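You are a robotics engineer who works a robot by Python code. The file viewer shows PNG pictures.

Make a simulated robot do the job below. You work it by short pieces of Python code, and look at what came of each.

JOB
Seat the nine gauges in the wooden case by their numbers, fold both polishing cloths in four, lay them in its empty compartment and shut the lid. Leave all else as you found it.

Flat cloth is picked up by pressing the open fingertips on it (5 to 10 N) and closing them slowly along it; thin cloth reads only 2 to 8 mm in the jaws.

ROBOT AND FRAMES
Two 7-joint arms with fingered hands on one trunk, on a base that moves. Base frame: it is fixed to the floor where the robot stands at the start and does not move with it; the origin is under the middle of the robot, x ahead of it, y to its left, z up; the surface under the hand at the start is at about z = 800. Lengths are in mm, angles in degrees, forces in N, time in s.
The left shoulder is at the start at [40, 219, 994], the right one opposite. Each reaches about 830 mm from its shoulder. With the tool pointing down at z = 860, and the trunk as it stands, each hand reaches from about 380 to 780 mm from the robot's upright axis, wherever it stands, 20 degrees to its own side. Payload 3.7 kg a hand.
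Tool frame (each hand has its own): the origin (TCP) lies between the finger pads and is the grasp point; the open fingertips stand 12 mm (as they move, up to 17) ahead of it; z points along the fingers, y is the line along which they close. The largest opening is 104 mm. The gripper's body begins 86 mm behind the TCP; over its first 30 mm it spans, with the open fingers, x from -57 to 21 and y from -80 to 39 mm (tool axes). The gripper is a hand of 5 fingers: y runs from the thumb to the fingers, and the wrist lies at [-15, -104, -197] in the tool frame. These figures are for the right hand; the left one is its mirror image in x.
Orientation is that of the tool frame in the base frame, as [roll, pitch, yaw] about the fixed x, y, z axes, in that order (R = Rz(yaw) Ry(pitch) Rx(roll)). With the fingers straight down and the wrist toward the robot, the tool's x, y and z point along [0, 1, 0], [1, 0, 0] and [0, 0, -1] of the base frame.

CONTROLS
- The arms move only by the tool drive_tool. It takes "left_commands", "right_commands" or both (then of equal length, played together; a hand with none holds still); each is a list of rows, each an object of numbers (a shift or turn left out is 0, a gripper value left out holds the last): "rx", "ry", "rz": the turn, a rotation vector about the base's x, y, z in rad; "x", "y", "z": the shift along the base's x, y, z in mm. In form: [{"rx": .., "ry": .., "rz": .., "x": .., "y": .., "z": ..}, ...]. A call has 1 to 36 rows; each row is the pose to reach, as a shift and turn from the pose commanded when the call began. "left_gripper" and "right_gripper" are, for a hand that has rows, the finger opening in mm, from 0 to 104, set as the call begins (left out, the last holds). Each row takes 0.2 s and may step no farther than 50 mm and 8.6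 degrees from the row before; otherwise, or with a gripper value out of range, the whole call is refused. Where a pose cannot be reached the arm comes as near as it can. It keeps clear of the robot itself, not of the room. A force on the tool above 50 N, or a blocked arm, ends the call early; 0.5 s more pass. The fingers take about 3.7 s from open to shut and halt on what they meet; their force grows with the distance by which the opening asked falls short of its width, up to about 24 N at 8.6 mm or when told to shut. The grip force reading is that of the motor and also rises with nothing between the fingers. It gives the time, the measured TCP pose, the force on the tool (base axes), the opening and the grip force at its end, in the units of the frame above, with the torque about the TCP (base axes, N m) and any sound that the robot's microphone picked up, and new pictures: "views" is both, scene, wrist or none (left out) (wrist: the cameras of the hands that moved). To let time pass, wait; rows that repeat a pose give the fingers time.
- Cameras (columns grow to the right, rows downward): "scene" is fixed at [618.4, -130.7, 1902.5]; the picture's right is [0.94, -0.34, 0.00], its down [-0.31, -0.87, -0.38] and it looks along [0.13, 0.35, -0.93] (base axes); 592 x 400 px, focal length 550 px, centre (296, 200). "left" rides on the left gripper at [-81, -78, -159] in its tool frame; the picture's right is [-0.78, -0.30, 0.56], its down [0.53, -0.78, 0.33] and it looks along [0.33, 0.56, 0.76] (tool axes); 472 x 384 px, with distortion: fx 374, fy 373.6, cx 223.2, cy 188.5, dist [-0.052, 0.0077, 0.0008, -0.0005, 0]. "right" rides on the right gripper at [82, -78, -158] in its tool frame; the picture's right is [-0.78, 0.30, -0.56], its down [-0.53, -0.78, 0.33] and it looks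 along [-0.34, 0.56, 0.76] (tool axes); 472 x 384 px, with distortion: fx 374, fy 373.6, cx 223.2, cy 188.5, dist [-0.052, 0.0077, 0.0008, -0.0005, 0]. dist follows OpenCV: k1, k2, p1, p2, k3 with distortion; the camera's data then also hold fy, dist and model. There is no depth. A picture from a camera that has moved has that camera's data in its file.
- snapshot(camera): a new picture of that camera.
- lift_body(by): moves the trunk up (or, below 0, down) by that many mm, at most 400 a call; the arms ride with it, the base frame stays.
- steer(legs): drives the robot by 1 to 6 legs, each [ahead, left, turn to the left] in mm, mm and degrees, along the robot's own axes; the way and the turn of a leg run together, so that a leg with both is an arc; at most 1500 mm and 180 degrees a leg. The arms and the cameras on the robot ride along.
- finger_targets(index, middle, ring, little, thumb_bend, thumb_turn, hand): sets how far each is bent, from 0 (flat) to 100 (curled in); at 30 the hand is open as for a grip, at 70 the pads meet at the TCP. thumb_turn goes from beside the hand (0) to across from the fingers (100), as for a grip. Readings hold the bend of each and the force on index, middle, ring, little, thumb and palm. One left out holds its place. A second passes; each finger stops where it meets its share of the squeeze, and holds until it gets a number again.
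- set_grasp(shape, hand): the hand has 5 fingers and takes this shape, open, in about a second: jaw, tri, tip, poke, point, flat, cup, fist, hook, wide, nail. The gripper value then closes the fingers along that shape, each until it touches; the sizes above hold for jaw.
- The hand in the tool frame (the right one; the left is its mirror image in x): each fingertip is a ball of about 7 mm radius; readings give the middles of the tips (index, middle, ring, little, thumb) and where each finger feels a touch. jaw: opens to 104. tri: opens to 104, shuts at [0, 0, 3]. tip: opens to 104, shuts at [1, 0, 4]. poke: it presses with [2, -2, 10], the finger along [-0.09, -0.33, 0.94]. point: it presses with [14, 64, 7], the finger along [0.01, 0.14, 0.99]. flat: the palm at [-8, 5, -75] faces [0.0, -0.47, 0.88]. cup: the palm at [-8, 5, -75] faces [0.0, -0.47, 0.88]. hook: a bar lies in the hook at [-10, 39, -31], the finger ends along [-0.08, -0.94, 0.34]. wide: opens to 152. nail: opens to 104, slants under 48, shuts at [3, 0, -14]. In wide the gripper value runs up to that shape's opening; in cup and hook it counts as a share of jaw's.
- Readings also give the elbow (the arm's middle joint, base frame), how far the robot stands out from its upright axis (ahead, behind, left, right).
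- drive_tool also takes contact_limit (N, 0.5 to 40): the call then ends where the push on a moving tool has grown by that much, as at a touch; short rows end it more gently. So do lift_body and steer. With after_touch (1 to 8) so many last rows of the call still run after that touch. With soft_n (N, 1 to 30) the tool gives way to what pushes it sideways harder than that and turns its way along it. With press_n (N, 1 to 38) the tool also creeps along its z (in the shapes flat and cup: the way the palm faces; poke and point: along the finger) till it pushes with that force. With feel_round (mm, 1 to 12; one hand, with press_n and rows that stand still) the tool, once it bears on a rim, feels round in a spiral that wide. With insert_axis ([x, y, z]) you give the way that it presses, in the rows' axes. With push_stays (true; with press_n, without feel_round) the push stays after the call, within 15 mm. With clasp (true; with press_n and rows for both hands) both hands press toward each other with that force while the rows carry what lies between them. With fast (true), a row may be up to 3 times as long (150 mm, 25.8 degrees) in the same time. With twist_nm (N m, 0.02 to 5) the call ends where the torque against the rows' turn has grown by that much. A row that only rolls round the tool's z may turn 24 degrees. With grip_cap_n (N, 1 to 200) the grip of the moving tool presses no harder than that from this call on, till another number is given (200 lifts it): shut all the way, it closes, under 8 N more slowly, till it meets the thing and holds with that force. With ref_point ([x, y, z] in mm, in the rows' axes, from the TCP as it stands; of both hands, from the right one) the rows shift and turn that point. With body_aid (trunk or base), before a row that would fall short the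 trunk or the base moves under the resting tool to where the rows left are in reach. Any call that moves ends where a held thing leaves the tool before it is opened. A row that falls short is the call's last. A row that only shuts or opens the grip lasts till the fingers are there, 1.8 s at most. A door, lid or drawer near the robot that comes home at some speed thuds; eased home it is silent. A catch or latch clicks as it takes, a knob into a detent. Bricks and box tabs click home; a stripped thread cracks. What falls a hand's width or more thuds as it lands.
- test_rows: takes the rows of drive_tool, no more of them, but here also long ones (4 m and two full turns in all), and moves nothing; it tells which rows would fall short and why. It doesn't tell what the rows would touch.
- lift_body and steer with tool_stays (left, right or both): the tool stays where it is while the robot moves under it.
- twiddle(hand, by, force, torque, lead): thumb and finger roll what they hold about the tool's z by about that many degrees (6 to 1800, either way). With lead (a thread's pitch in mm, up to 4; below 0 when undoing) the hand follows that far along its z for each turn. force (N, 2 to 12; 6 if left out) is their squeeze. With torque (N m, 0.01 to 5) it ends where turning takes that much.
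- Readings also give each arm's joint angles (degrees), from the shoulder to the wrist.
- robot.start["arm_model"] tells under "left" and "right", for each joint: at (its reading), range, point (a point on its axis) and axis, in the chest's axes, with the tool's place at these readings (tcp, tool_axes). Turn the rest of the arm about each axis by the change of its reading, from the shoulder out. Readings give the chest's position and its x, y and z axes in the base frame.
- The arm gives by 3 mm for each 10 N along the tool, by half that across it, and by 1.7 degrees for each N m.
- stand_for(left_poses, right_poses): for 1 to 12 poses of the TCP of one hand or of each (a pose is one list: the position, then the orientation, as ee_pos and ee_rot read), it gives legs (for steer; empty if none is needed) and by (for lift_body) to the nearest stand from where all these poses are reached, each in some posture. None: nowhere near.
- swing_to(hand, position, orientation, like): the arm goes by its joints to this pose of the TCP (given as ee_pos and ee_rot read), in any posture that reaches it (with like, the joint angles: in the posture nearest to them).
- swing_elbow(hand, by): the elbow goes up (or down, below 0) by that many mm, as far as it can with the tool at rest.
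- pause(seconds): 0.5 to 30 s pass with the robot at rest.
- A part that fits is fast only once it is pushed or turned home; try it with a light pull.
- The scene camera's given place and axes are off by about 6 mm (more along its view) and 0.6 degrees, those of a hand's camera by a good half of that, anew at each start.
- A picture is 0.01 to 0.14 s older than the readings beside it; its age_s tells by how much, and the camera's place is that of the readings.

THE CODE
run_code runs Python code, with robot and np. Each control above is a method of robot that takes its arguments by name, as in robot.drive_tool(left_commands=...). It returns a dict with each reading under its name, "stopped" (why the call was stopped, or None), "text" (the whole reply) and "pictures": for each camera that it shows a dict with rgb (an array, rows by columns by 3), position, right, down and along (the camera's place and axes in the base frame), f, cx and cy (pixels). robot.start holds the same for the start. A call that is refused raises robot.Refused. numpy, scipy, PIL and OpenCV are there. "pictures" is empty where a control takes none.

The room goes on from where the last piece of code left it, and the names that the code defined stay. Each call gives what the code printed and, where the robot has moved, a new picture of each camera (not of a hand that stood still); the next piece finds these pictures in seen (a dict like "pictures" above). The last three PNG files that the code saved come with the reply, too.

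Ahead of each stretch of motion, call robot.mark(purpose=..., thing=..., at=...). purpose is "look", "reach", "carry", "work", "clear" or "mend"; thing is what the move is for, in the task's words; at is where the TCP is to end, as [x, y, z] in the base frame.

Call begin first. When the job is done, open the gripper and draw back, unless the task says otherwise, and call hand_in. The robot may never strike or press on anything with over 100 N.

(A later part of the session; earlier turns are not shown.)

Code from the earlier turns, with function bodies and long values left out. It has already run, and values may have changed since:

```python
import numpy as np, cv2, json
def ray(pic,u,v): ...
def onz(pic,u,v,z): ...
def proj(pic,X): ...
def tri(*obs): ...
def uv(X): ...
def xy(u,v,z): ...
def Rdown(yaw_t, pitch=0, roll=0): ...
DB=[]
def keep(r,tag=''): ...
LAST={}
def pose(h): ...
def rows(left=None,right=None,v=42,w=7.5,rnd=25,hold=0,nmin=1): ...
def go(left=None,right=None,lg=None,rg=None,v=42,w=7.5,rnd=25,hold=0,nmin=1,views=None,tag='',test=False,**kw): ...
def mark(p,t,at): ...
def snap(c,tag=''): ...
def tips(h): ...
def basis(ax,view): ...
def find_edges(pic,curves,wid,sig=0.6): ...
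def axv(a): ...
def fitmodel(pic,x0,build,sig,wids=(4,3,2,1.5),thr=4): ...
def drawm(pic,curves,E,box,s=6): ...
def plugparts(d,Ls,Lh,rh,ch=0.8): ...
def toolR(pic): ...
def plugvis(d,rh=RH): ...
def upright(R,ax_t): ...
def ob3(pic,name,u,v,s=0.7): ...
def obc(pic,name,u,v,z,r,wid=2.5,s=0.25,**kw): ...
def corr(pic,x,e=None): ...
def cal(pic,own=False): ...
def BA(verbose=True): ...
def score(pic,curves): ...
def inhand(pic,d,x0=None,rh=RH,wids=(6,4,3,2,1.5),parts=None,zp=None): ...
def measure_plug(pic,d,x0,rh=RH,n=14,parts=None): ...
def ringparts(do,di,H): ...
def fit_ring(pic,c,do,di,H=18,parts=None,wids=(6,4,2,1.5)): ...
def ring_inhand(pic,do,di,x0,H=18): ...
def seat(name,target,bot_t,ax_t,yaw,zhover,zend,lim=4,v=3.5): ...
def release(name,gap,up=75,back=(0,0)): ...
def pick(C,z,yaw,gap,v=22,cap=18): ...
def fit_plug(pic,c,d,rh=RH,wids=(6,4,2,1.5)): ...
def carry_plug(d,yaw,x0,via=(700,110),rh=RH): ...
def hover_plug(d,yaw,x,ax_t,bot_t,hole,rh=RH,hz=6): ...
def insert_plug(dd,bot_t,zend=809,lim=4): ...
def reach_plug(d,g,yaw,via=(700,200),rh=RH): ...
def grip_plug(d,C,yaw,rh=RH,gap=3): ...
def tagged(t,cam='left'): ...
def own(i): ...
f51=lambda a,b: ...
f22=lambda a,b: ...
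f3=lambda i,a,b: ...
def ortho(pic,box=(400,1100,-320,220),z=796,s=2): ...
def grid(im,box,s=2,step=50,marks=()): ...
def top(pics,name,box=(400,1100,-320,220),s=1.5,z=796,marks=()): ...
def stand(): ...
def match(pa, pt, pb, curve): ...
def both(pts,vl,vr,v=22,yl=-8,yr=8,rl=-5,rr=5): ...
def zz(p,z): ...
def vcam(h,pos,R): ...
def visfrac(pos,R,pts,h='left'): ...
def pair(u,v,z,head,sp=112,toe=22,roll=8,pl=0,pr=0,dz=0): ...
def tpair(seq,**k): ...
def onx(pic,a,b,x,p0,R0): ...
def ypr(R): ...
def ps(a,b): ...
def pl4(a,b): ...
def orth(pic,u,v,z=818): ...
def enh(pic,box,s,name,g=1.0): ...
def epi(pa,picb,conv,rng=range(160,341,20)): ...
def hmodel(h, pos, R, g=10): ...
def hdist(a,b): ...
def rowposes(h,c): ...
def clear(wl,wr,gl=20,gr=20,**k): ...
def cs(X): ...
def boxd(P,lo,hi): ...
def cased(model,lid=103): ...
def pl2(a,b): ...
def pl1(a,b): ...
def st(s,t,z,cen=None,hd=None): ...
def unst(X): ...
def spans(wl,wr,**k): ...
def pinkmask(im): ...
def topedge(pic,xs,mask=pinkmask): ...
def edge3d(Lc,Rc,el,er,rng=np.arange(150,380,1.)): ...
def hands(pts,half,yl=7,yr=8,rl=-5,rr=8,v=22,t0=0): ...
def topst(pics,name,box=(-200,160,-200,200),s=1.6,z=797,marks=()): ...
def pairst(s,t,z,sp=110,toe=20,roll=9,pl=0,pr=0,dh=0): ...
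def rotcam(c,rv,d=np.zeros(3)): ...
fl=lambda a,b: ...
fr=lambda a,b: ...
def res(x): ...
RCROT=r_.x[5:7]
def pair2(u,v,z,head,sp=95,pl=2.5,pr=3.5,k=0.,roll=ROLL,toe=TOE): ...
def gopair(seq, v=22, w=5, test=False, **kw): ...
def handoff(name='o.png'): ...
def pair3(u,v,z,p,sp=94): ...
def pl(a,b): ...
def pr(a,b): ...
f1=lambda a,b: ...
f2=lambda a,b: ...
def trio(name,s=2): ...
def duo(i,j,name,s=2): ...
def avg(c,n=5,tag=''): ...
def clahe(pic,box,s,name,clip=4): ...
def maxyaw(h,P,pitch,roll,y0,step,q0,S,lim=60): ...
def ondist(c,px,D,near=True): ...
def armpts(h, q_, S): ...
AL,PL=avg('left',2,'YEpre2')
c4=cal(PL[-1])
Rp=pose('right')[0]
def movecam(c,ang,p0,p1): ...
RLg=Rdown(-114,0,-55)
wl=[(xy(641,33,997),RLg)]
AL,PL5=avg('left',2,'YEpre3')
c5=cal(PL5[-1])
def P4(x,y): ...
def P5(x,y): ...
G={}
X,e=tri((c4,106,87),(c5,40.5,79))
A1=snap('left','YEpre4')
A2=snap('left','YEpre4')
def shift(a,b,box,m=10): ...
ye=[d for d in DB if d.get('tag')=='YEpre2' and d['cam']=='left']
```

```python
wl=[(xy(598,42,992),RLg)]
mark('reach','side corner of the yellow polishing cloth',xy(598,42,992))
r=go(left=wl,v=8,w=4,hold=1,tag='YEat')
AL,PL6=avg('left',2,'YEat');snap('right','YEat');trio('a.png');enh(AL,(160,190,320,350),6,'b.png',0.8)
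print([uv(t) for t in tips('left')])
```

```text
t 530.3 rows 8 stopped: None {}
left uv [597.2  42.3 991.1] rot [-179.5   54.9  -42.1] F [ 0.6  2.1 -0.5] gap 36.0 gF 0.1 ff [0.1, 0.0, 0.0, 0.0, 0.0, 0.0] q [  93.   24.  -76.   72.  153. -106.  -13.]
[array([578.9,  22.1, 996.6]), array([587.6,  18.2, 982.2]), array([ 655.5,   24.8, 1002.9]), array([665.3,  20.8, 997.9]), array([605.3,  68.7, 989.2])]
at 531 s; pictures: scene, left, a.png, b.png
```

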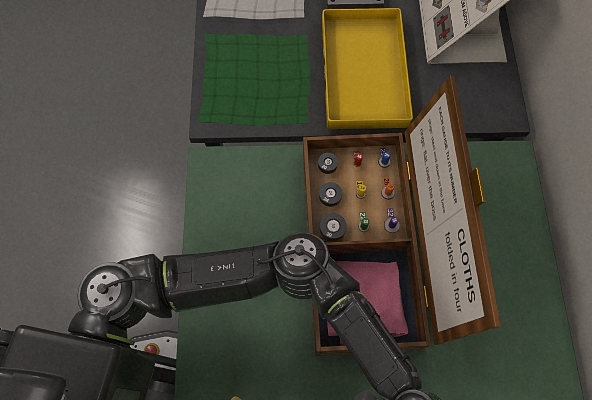

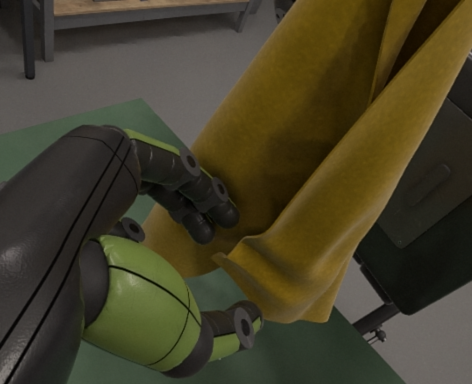

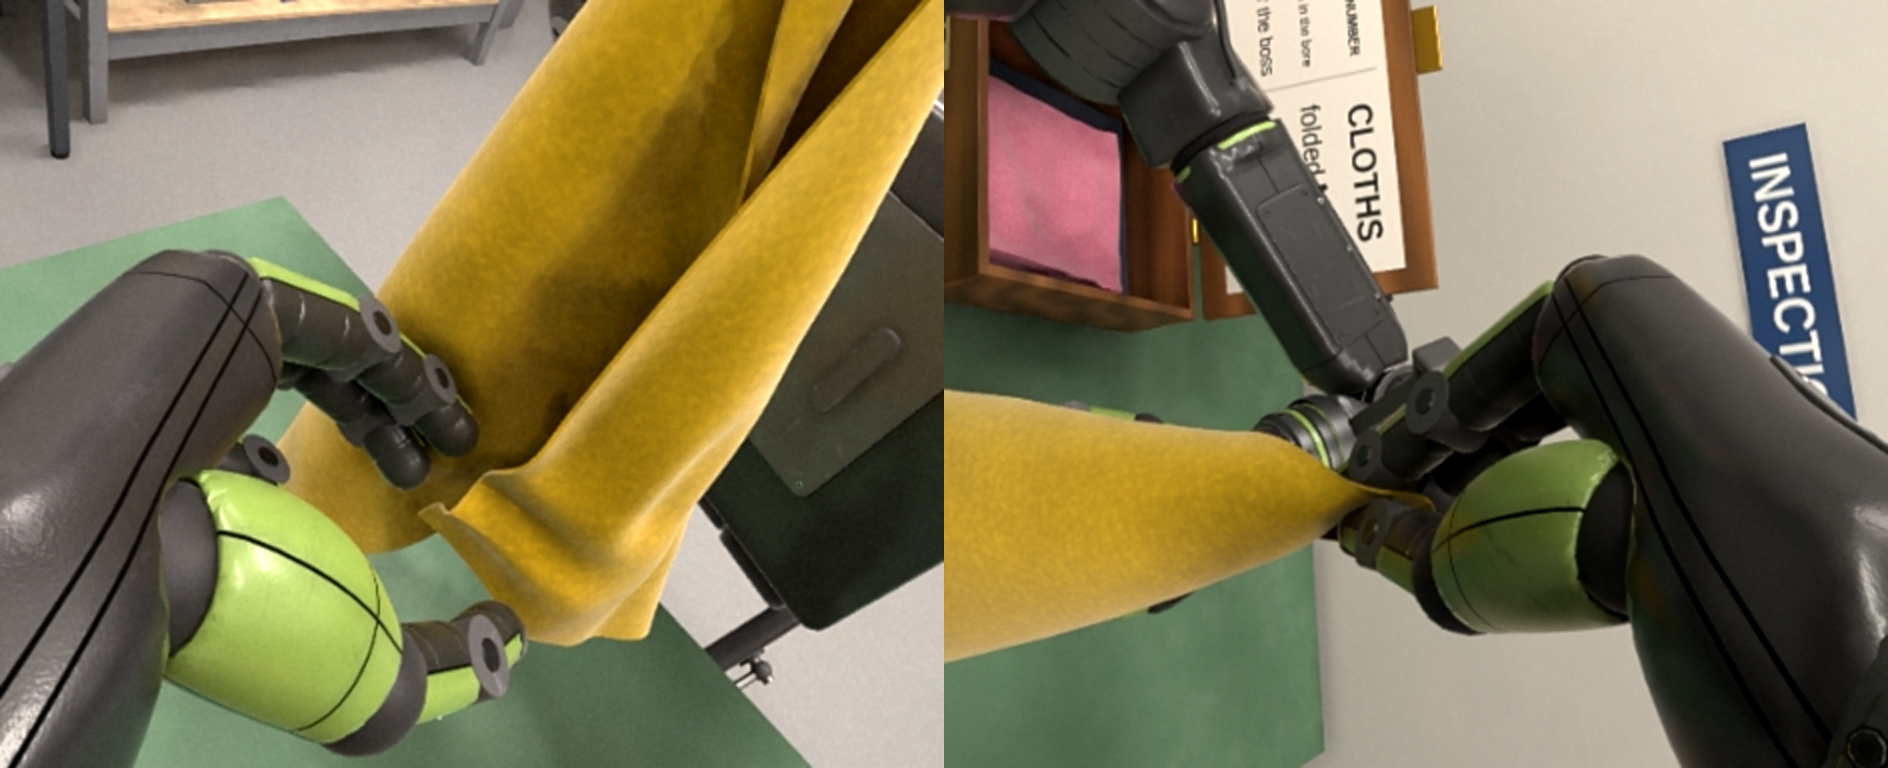

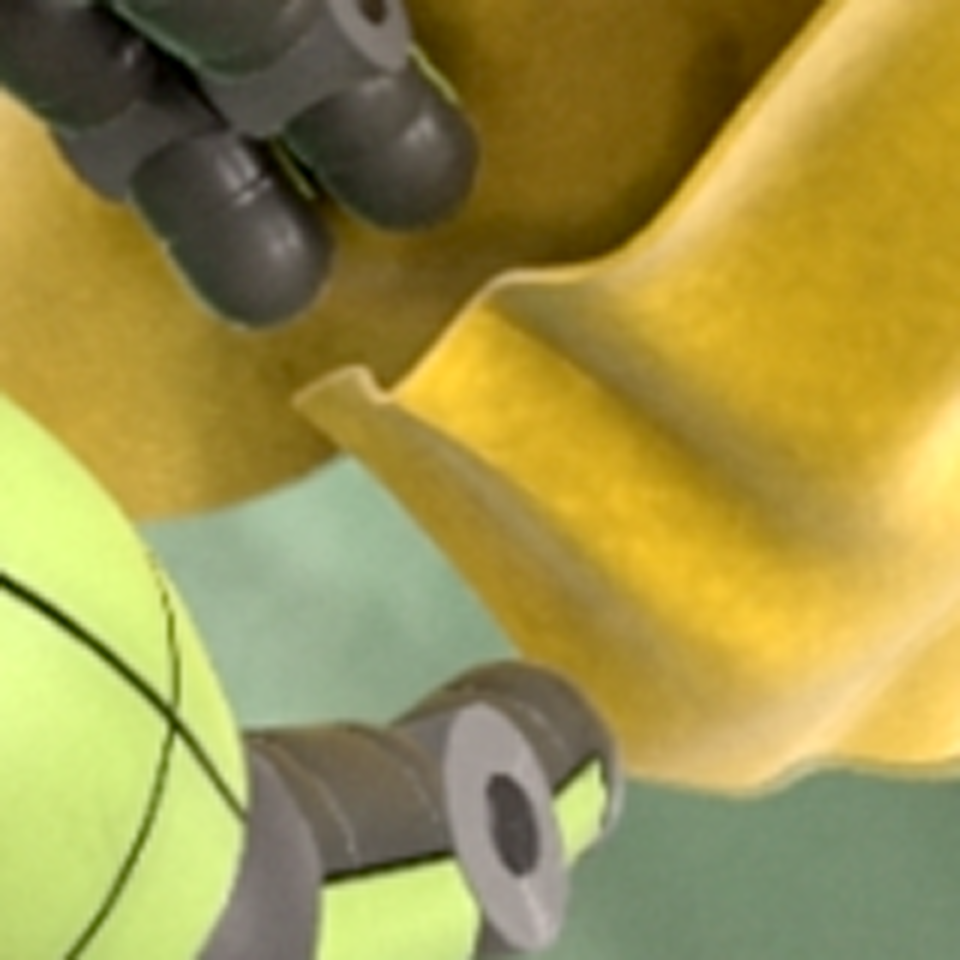

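```python
c6=cal(PL6[-1]);print(uv(c6['position']))
def P6(x,y):return (160+(x+.5)/6-.5,190+(y+.5)/6-.5)
pL,RL_=pose('left')
for n,a4,a,b,D in [('corner',P4(122,320),P5(360,310),P6(292,402),240),('val2',P4(212,277),P5(424,274),P6(360,368),229),('bump2',P4(310,352),P5(487,302),P6(385,400),217),('val1',P4(470,176),P5(590,187),P6(497,280),203),('bump1',P4(690,175),P5(735,168),P6(620,250),189),('knee',P4(610,745),P5(640,580),P6(630,778),250)]:
    X,e=tri((c5,a[0],a[1]+0.7),(c6,*b));Y=ondist(c6,b,D,False);W,e2=tri((c4,*a4),(c6,*b))
    print(n,uv(X),e,np.linalg.norm(X-Rp).round(),'tool',(RL_.T@(X-pL)).round(),'| by dist',uv(Y),(RL_.T@(Y-pL)).round(),'| c4',uv(W),e2)
print([(RL_.T@(t-pL)).round() for t in tips('left')])
print(shift([d for d in DB if d.get('tag')=='YEpre3' and d['cam']=='right'][-1],LAST['right'],(12,300,100,340)))
```

```text
[ 700.8   76.9 1149.9]
corner [578.8  25.2 954.1] [0.3, 0.3] 257.0 tool [24. 23. 29.] | by dist [591.1  30.2 974. ] [14. 14. 10.] | c4 [566.3  18.3 929.7] [2.5, 2.5]
val2 [574.7  27.9 961.8] [0.0, 0.0] 249.0 tool [15. 23. 29.] | by dist [590.4  34.  985.4] [ 3. 10.  6.] | c4 [562.8  21.6 939.3] [2.9, 2.9]
bump2 [590.1  38.  984.2] [0.6, 0.6] 230.0 tool [3. 7. 8.] | by dist [ 601.    41.4 1000.9] [-6. -1. -9.] | c4 [576.9  32.  961.9] [1.7, 1.7]
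val1 [582.2  37.5 998. ] [0.2, 0.2] 215.0 tool [-12.  10.   6.] | by dist [ 594.5   41.5 1013.8] [-20.   2. -11.] | c4 [566.9  31.5 976.2] [1.5, 1.5]
bump1 [ 588.3   47.1 1019.2] [0.9, 0.9] 197.0 tool [-29.  -1.  -8.] | by dist [ 597.4   48.8 1030.4] [-34.  -6. -21.] | c4 [ 574.8   42.  1002.4] [1.3, 1.3]
knee [578.7  71.8 958.1] [3.4, 3.4] 260.0 tool [ 10. -19.  43.] | by dist [586.6  75.2 970. ] [  4. -26.  31.] | c4 [504.   73.2 834.7] [2.9, 2.9]
[array([-9., 26.,  4.]), array([ 8., 26.,  4.]), array([ 25.,  -8., -56.]), array([ 35.,  -8., -62.]), array([ -0., -27.,   4.])]
(np.float64(-10.0), np.float64(4.25), np.float32(0.94))
at 531 s; pictures: none, as the robot has not moved
```

```python
tgt=pL+RL_@np.array([-2,-6,15.]);print(uv(tgt))
mark('reach','side corner of the yellow polishing cloth',tgt)
r=go(left=[(tgt,RLg)],v=6,w=4,hold=1,tag='YEat2')
AL,PL7=avg('left',2,'YEat2');enh(AL,(160,190,320,350),6,'b.png',0.8)
c7=cal(PL7[-1])
for n,Y in [('corner',(19,18,20)),('bump2',(-1.5,3,-.5)),('knee',(7,-22,37))]:
    print(n,(proj(c7,pL+RL_@np.array(Y,float))-np.array([160,190]))*6)
```

```text
[587.4  53.3 984.1]
t 532.5 rows 5 stopped: None {}
left uv [587.9  52.9 984.7] rot [179.1  55.3 -43.2] F [ 0.6  2.1 -1.1] gap 36.0 gF 0.0 ff [0.1, 0.1, 0.0, 0.1, 0.0, 0.0] q [  92.   27.  -77.   76.  154. -104.  -14.]
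corner [[165.5 337.8]]
bump2 [[241.5 317. ]]
knee [[496.8 694.8]]
at 533 s; pictures: scene, left, b.png
```

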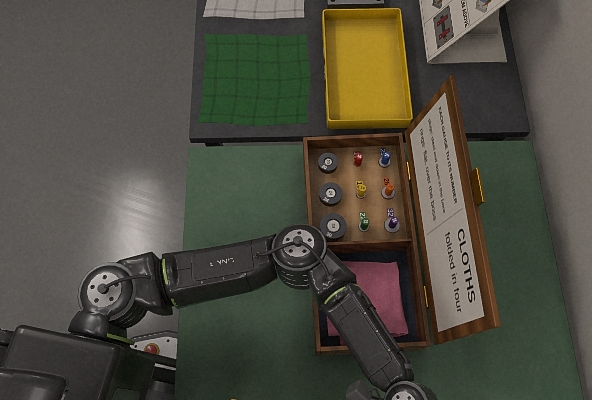

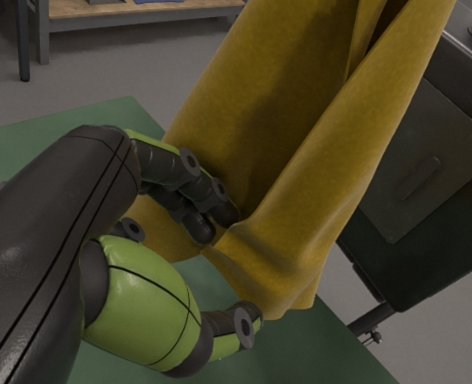

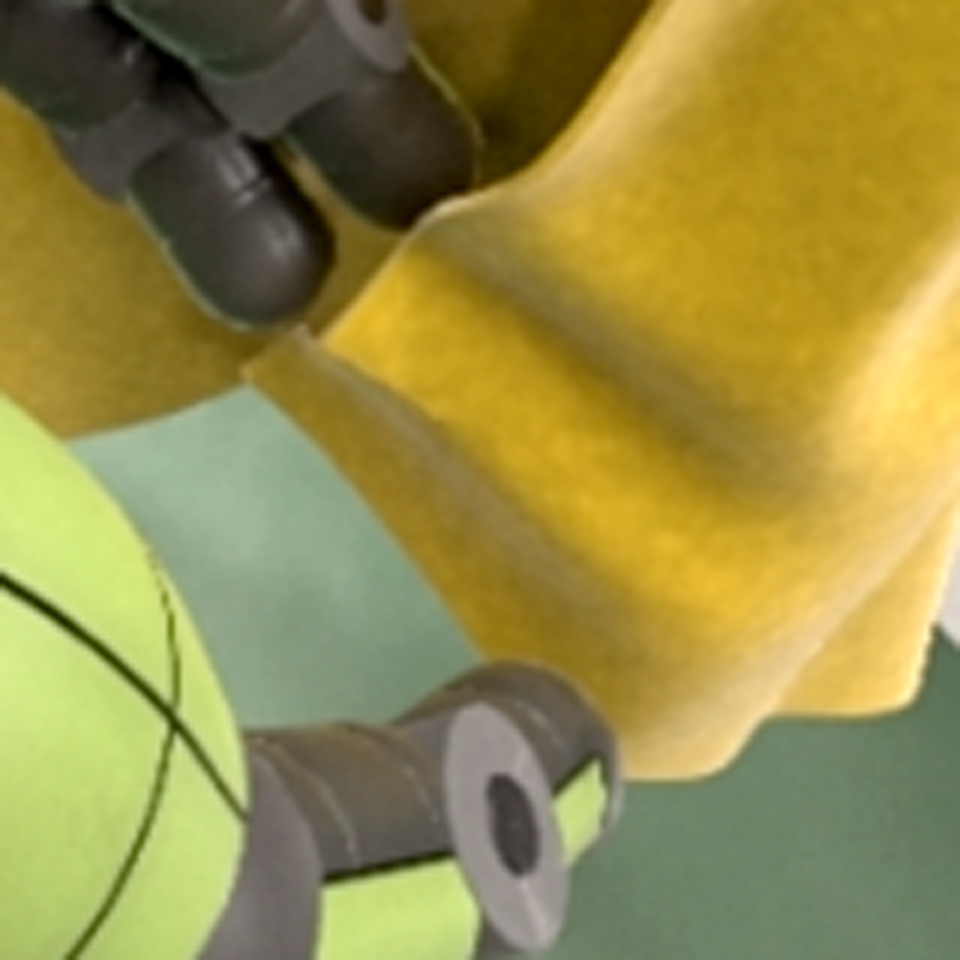

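```python
pL,RL_=pose('left')
for n,b,D in [('corner',P6(243,375),246),('bump2',P6(318,342),223),('val1',P6(430,210),208),('knee',P6(620,778),254)]:
    o,d=ray(c7,*b);print(n,[(RL_.T@(ondist(c7,b,D+dd,False)-pL)).round() for dd in (-8,0,8)])
print((proj(c7,pL+RL_@np.array([0,0,3.]))-np.array([160,190]))*6)
```

```text
corner [array([11., 12., -1.]), array([16., 17.,  8.]), array([21., 22., 17.])]
bump2 [array([ -8.,   0., -21.]), array([ -3.,   6., -10.]), array([ 2., 11., -1.])]
val1 [array([-23.,   2., -25.]), array([-18.,   9., -13.]), array([-13.,  15.,  -3.])]
knee [array([ -2., -29.,  16.]), array([  2., -27.,  26.]), array([  7., -24.,  36.])]
[[399.7 447.7]]
at 533 s; pictures: none, as the robot has not moved
```

```python
tgt=pL+RL_@np.array([0,-1,4.])
mark('reach','side corner of the yellow polishing cloth',tgt)
r=go(left=[(tgt,RLg)],lg=0,v=2,w=4,hold=7,tag='YEpinch',grip_cap_n=20)
AL,PL8=avg('left',2,'YEpinch');enh(AL,(160,190,320,350),6,'b.png',0.8)
```

```text
t 535.3 rows 11 stopped: None {}
left uv [585.3  55.4 983. ] rot [-179.8   54.8  -42.3] F [ 0.3  2.2 -0.6] gap 0.0 gF 19.9 ff [0.1, 0.0, 0.0, 0.0, 0.0, 0.0] q [  92.   28.  -76.   78.  154. -104.  -13.]
at 536 s; pictures: scene, left, b.png
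```

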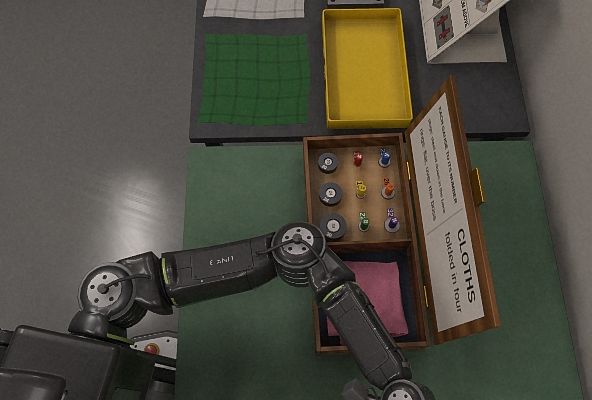

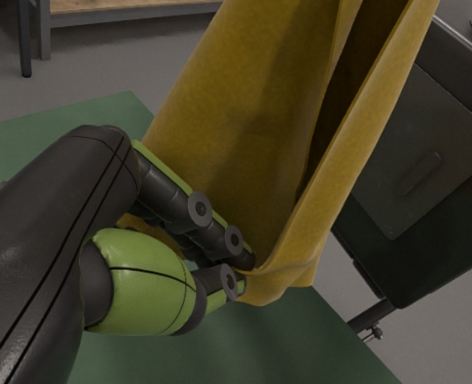

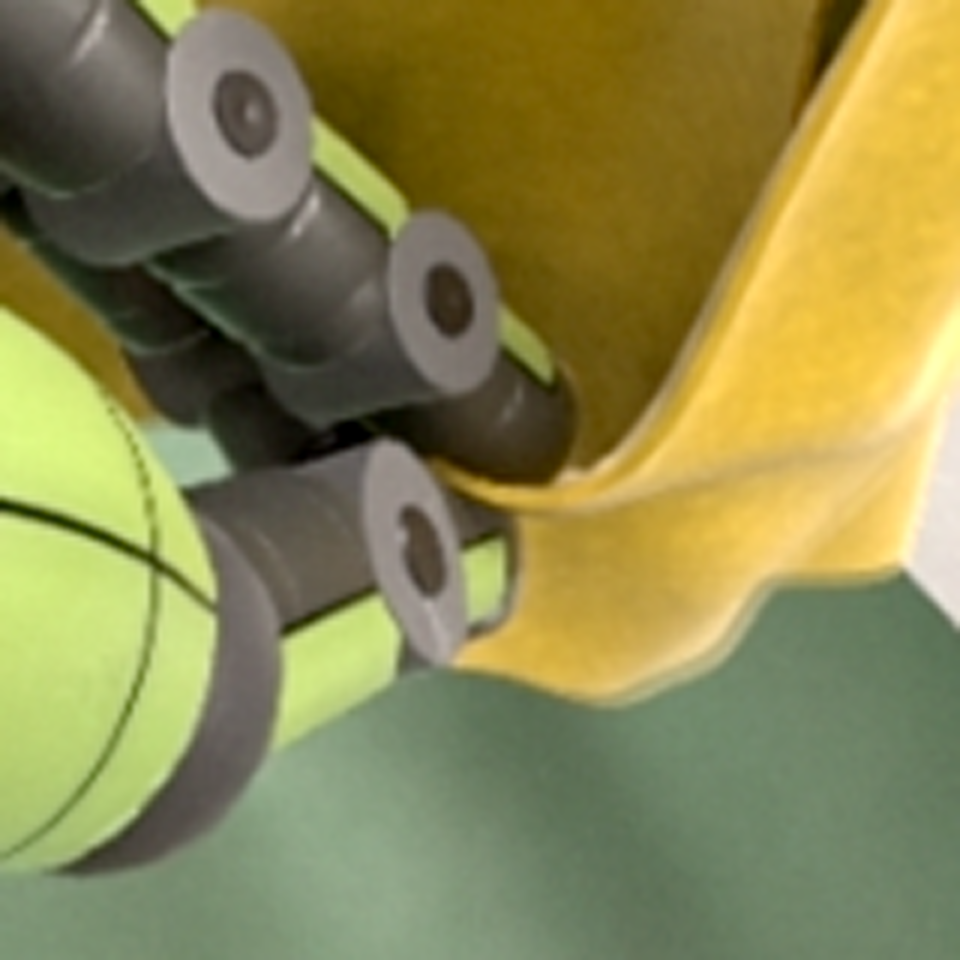

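```python
seq=[((xy(630,65,1005),Rdown(-85,0,-52)),(xy(590,-25,1200),Rdown(42,6,-12))),
((xy(675,76,1045),Rdown(-50,0,-42)),(xy(670,-75,1195),Rdown(30,5,6))),
((xy(722,84,1100),Rdown(-15,0,-20)),(xy(755,-122,1155),Rdown(15,2,10))),
((st(100,111,1110),Rdown(7,0,-5)),(st(100,-111,1110),Rdown(8,0,8)))]
gopair(seq,v=22,w=6.5,test=True)
```

```text
rows 23 span [231, 228, 225, 222, 219, 217, 214, 212, 211, 211, 211, 210, 207, 206, 207, 209, 212, 214, 216, 217, 219, 221, 222]
hand gap (np.float64(53.4), 29, 29)
left {'back': (190, 28), 'front': (160, 19), 'right': (160, 16), 'div': (267, 28), 'gauges': (271, 28), 'lid': (88, 28), 'table': (171,)}
right {'back': (386, 0), 'front': (374, 0), 'right': (374, 0), 'div': (494, 2), 'gauges': (500, 2), 'lid': (318, 2), 'table': (303,)}
every row is in reach
at 536 s; pictures: scene
```

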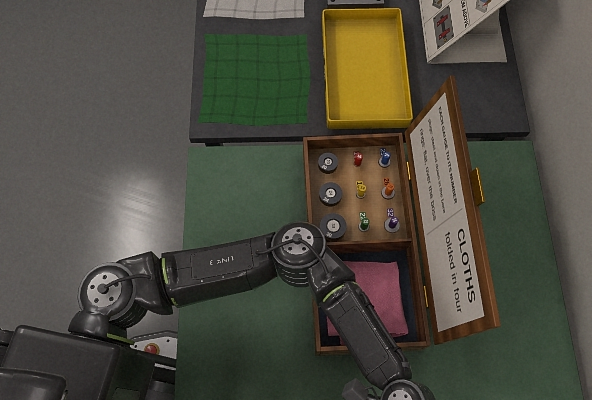

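```python
mark('work','yellow polishing cloth: spread it between both hands',st(100,111,1110))
r=gopair(seq,v=22,w=6.5,tag='Yspread',hold=2)
snap('left','Yspread');snap('right','Yspread');trio('a.png');duo(196,195,'b.png') if False else duo(195,196,'b.png')
```

```text
t 541.5 rows 23 stopped: None
left uv [ 768.1   77.6 1109.6] rot [-179.8    5.1   78.2] F [ 0.1  0.4 -0.5] gap 0.0 gF 20.2 ff [0.0, 0.1, 0.0, 0.0, 0.1, 0.0] q [135.  29. -97.  82.  93. -94.  72.]
right uv [ 825.  -136.1 1110. ] rot [179.8  -7.8  79.7] F [ 0.  -0.2 -0.1] gap 0.0 gF 20.2 ff [0.0, 0.0, 0.0, 0.0, 0.0, 0.0] q [ 120.   10.  -83.   39.  -80.   82. -166.]
at 542 s; pictures: scene, right, left, a.png, b.png
```

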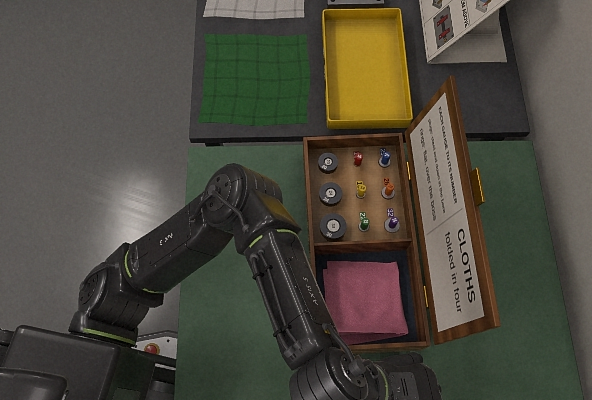

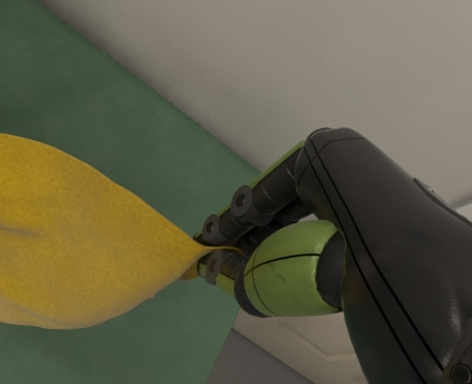

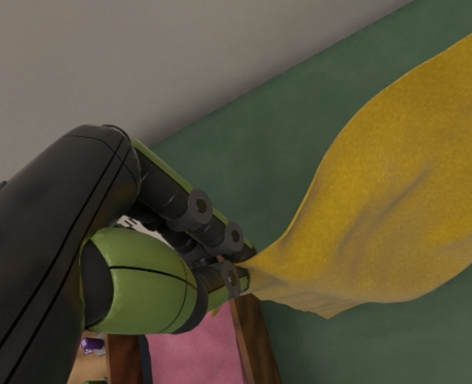

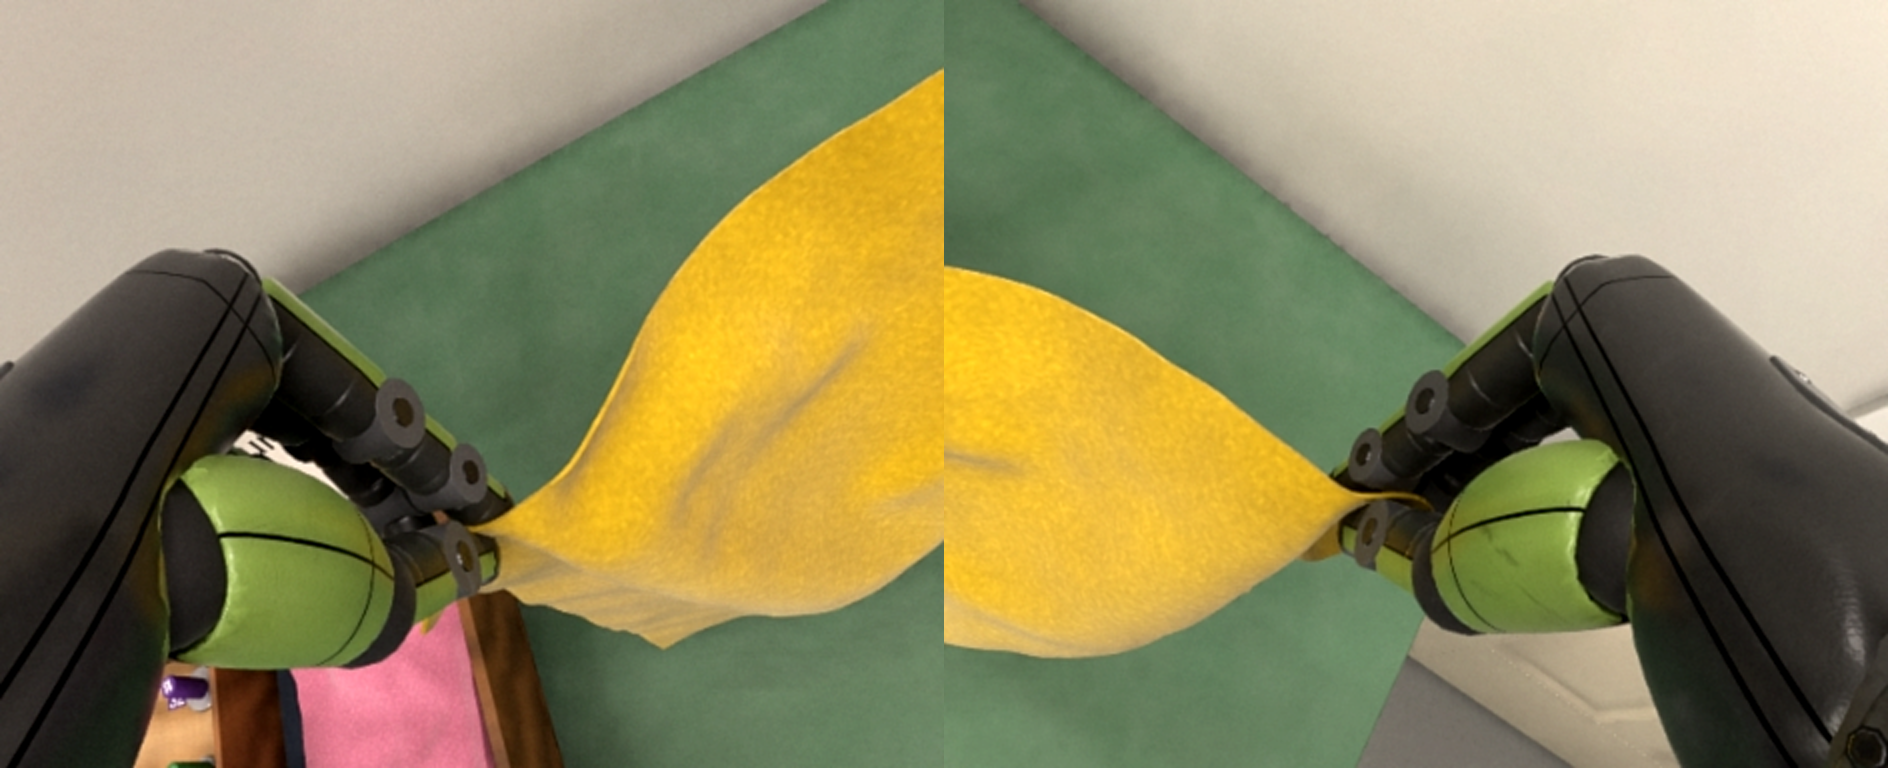

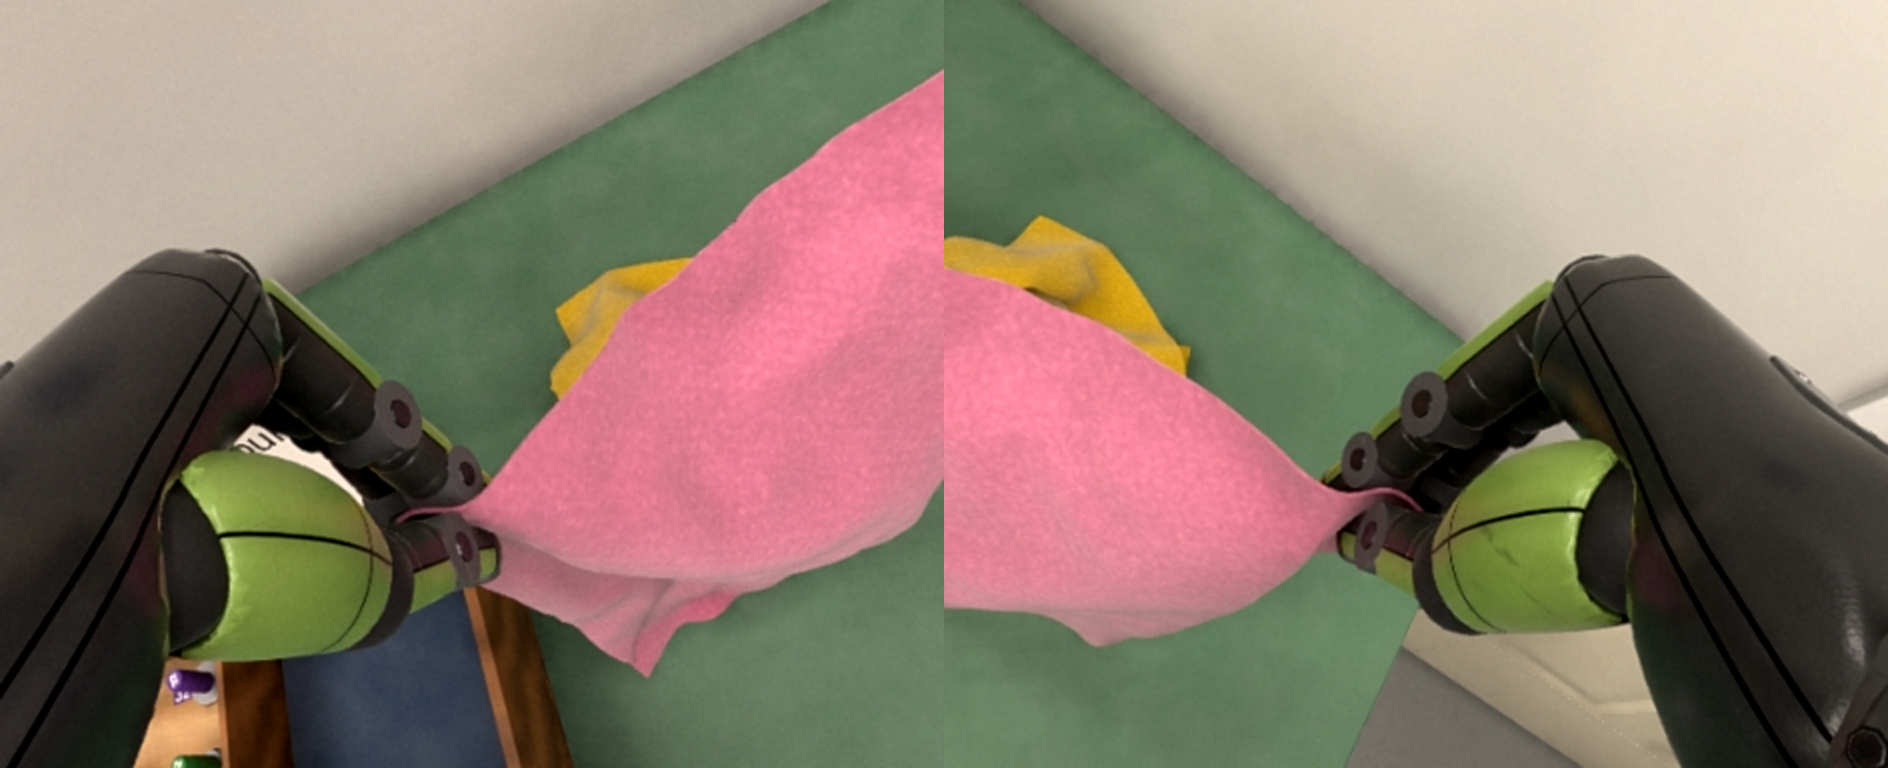

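```python
mark('work','yellow polishing cloth: spread it between both hands',st(108,119,1100))
r=go(**hands([(108,1100)],119,v=7),hold=2,tag='Yspread2',views='wrist')
snap('left','Yspread2');snap('right','Yspread2');trio('a.png');duo(199,198,'b.png')
```

```text
t 543.8 rows 6 stopped: None {}
left uv [ 773.6   88.8 1099.9] rot [179.8   4.7  78.7] F [ 0.2  0.6 -0.1] gap 0.0 gF 20.0 ff [0.1, 0.0, 0.0, 0.0, 0.1, 0.0] q [135.  31. -98.  84.  92. -94.  72.]
right uv [ 835.6 -142.5 1100.3] rot [179.9  -7.8  79.2] F [-0.2 -0.2  0. ] gap 0.0 gF 20.1 ff [0.2, 0.0, 0.0, 0.0, 0.0, 0.1] q [ 119.   10.  -84.   36.  -81.   81. -167.]
at 545 s; pictures: scene, right, left, a.png, b.png
```

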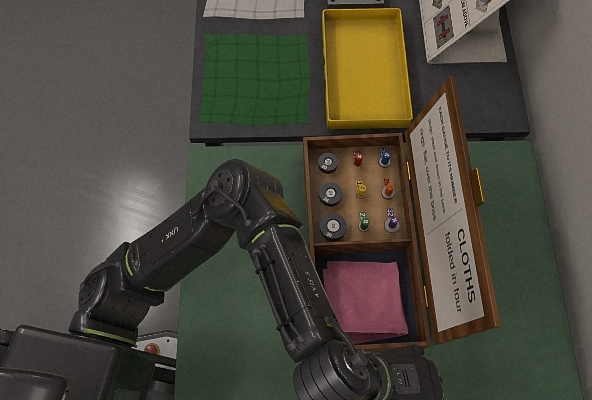

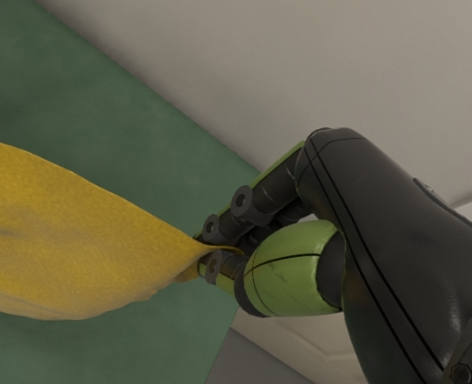

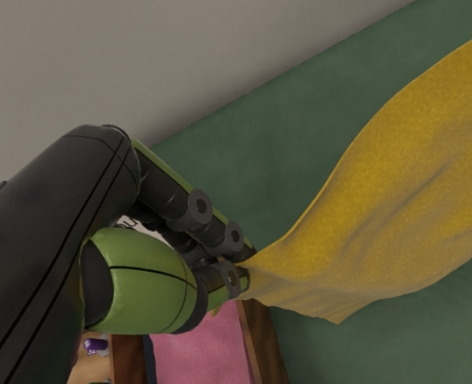

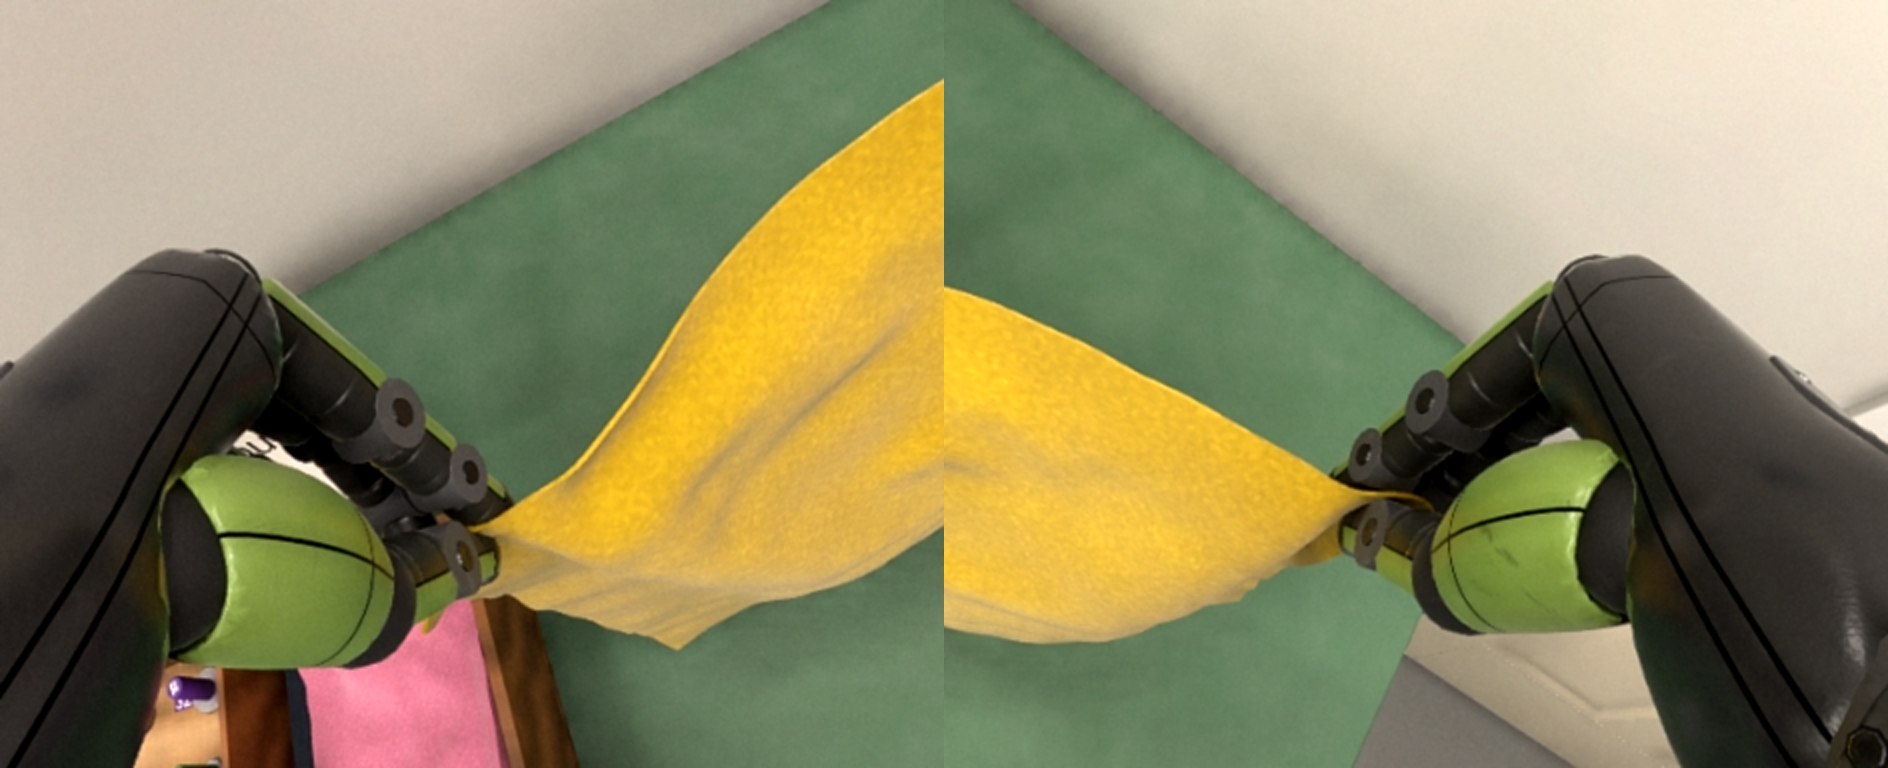

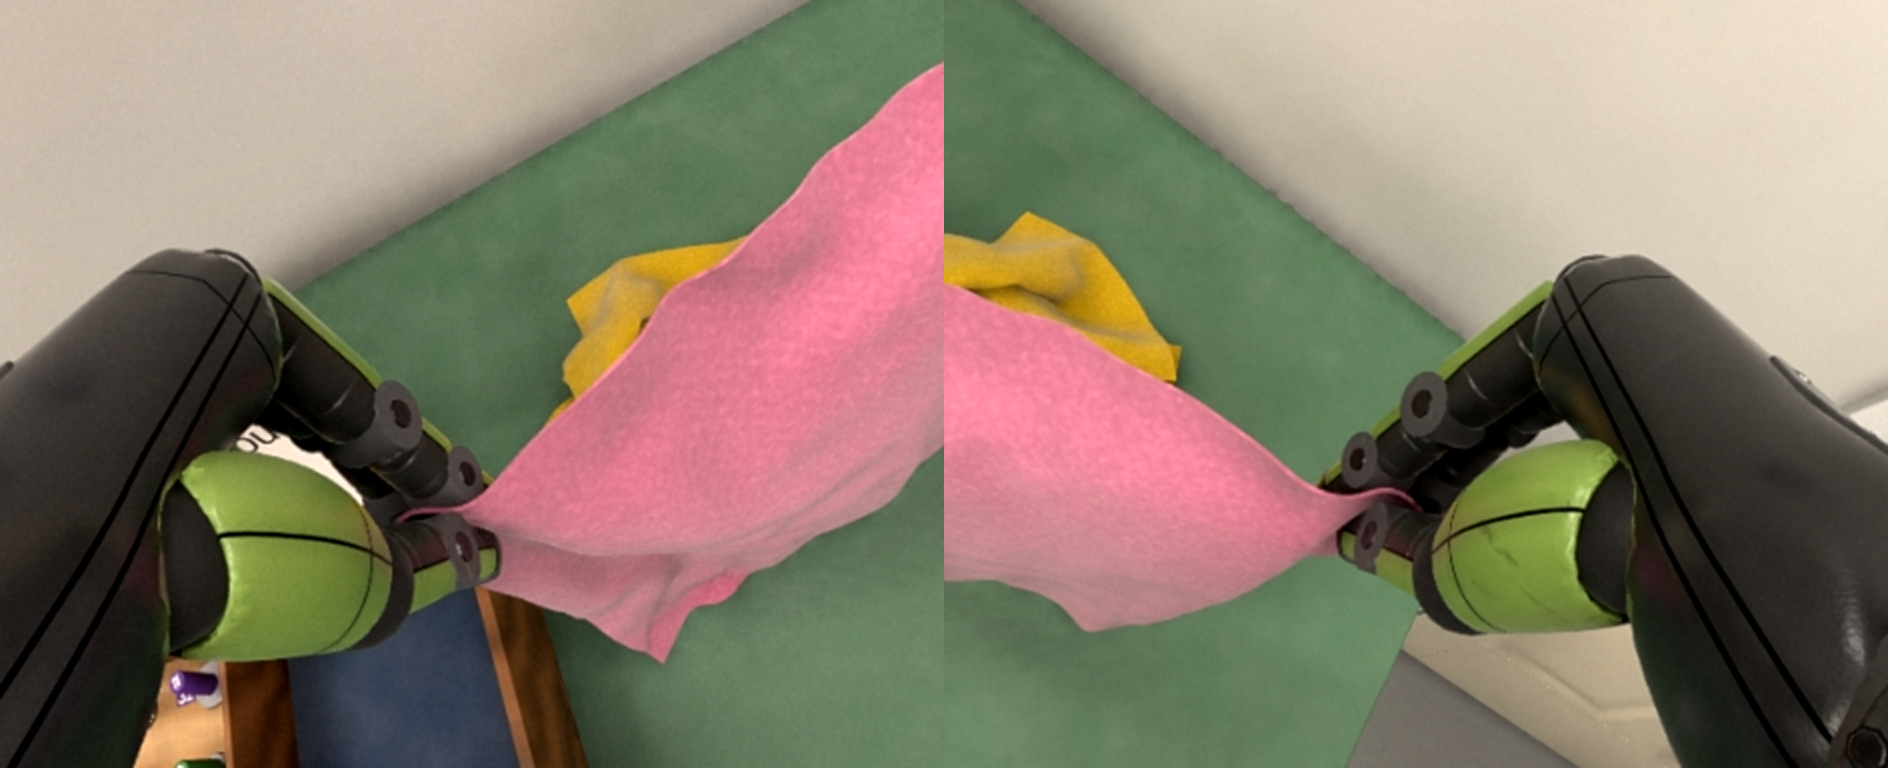

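```python
cl=cal(LAST['left']);cr=rotcam(cal(LAST['right']),RCROT);pL,RL_=pose('left');pR,RR_=pose('right')
enh(LAST['left'],(180,240,300,340),8,'a.png',0.7);enh(LAST['right'],(130,220,270,320),7,'b.png',0.7)
o,d=ray(cl,213,316);ot=RL_.T@(o-pL);dt=RL_.T@d
for y in (5,0,-8,-16):print(y,(ot+dt*(y-ot[1])/dt[1]).round())
for c_,px in ((cl,(339,325)),):
    for z in (800,815,830,850):
        print(z,unst(onz(c_,*px,z)))
for px in ((149,300),(178,282),(195,275)):
    print(px,[unst(onz(cr,*px,z)).round() for z in (830,930,1030)])
```

```text
5 [60.  5. 76.]
0 [51.  0. 62.]
-8 [36. -8. 38.]
-16 [ 22. -16.  15.]
800 [110.4 133.2 800. ]
815 [107.6 130.8 815. ]
830 [104.8 128.3 830. ]
850 [101.  125.1 850. ]
(149, 300) [array([ 140., -159.,  830.]), array([ 117., -134.,  930.]), array([  93., -108., 1030.])]
(178, 282) [array([ 172., -188.,  830.]), array([ 141., -156.,  930.]), array([ 110., -124., 1030.])]
(195, 275) [array([ 187., -208.,  830.]), array([ 153., -172.,  930.]), array([ 119., -135., 1030.])]
at 545 s; pictures: a.png, b.png
```

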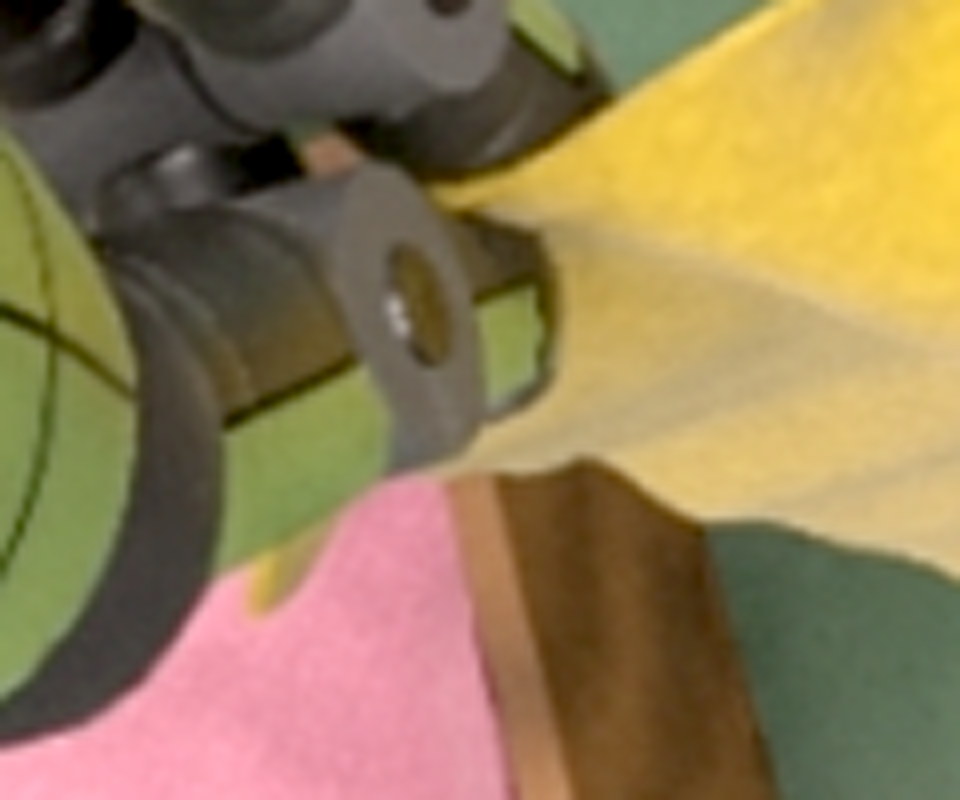

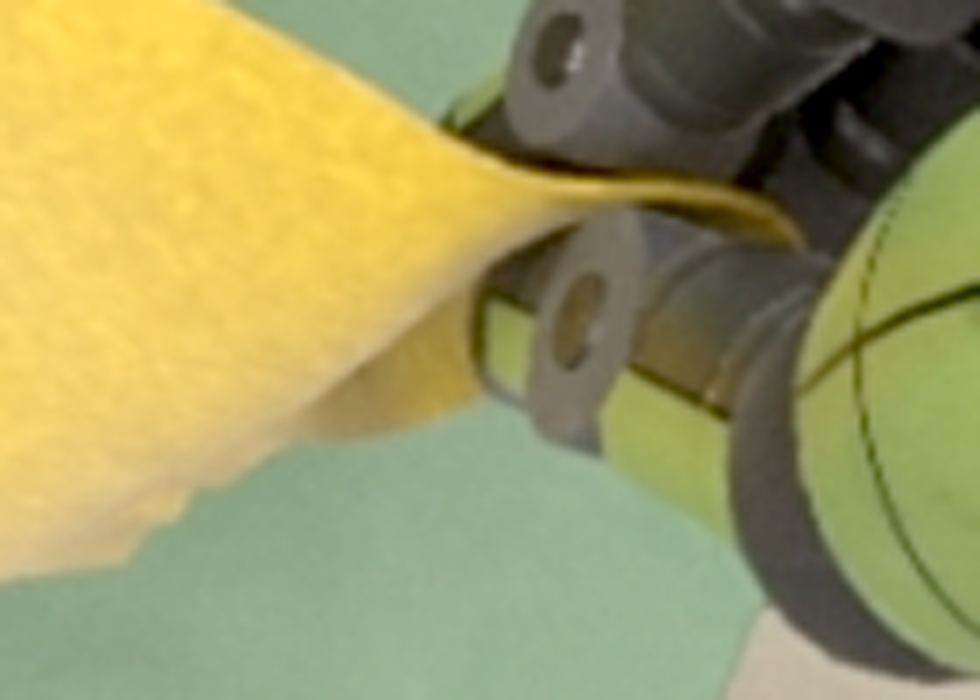

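```python
mark('work','yellow polishing cloth: lay it on the table for the first fold',st(-104,121,915))
r=go(**hands([(80,1056),(-20,976),(-104,915)],121),hold=1,tag='Ylaid',views='wrist')
snap('left','Ylaid');snap('right','Ylaid');trio('a.png')
```

```text
t 548.6 rows 15 stopped: None {}
left uv [568.2  33.8 915. ] rot [-179.9    5.1   78.7] F [ 0.3  0.9 -0.1] gap 0.0 gF 20.0 ff [0.0, 0.0, 0.0, 0.0, 0.0, 0.1] q [132.  23. -98. 134.  92. -90. 130.]
right uv [ 630.6 -199.1  914.9] rot [-179.7   -8.2   79.8] F [ 0.  -0.2 -0.1] gap 0.0 gF 20.2 ff [0.0, 0.0, 0.0, 0.1, 0.0, 0.0] q [ 110.   60.  -90.  120.  -92.   67. -135.]
at 549 s; pictures: scene, right, left, a.png
```

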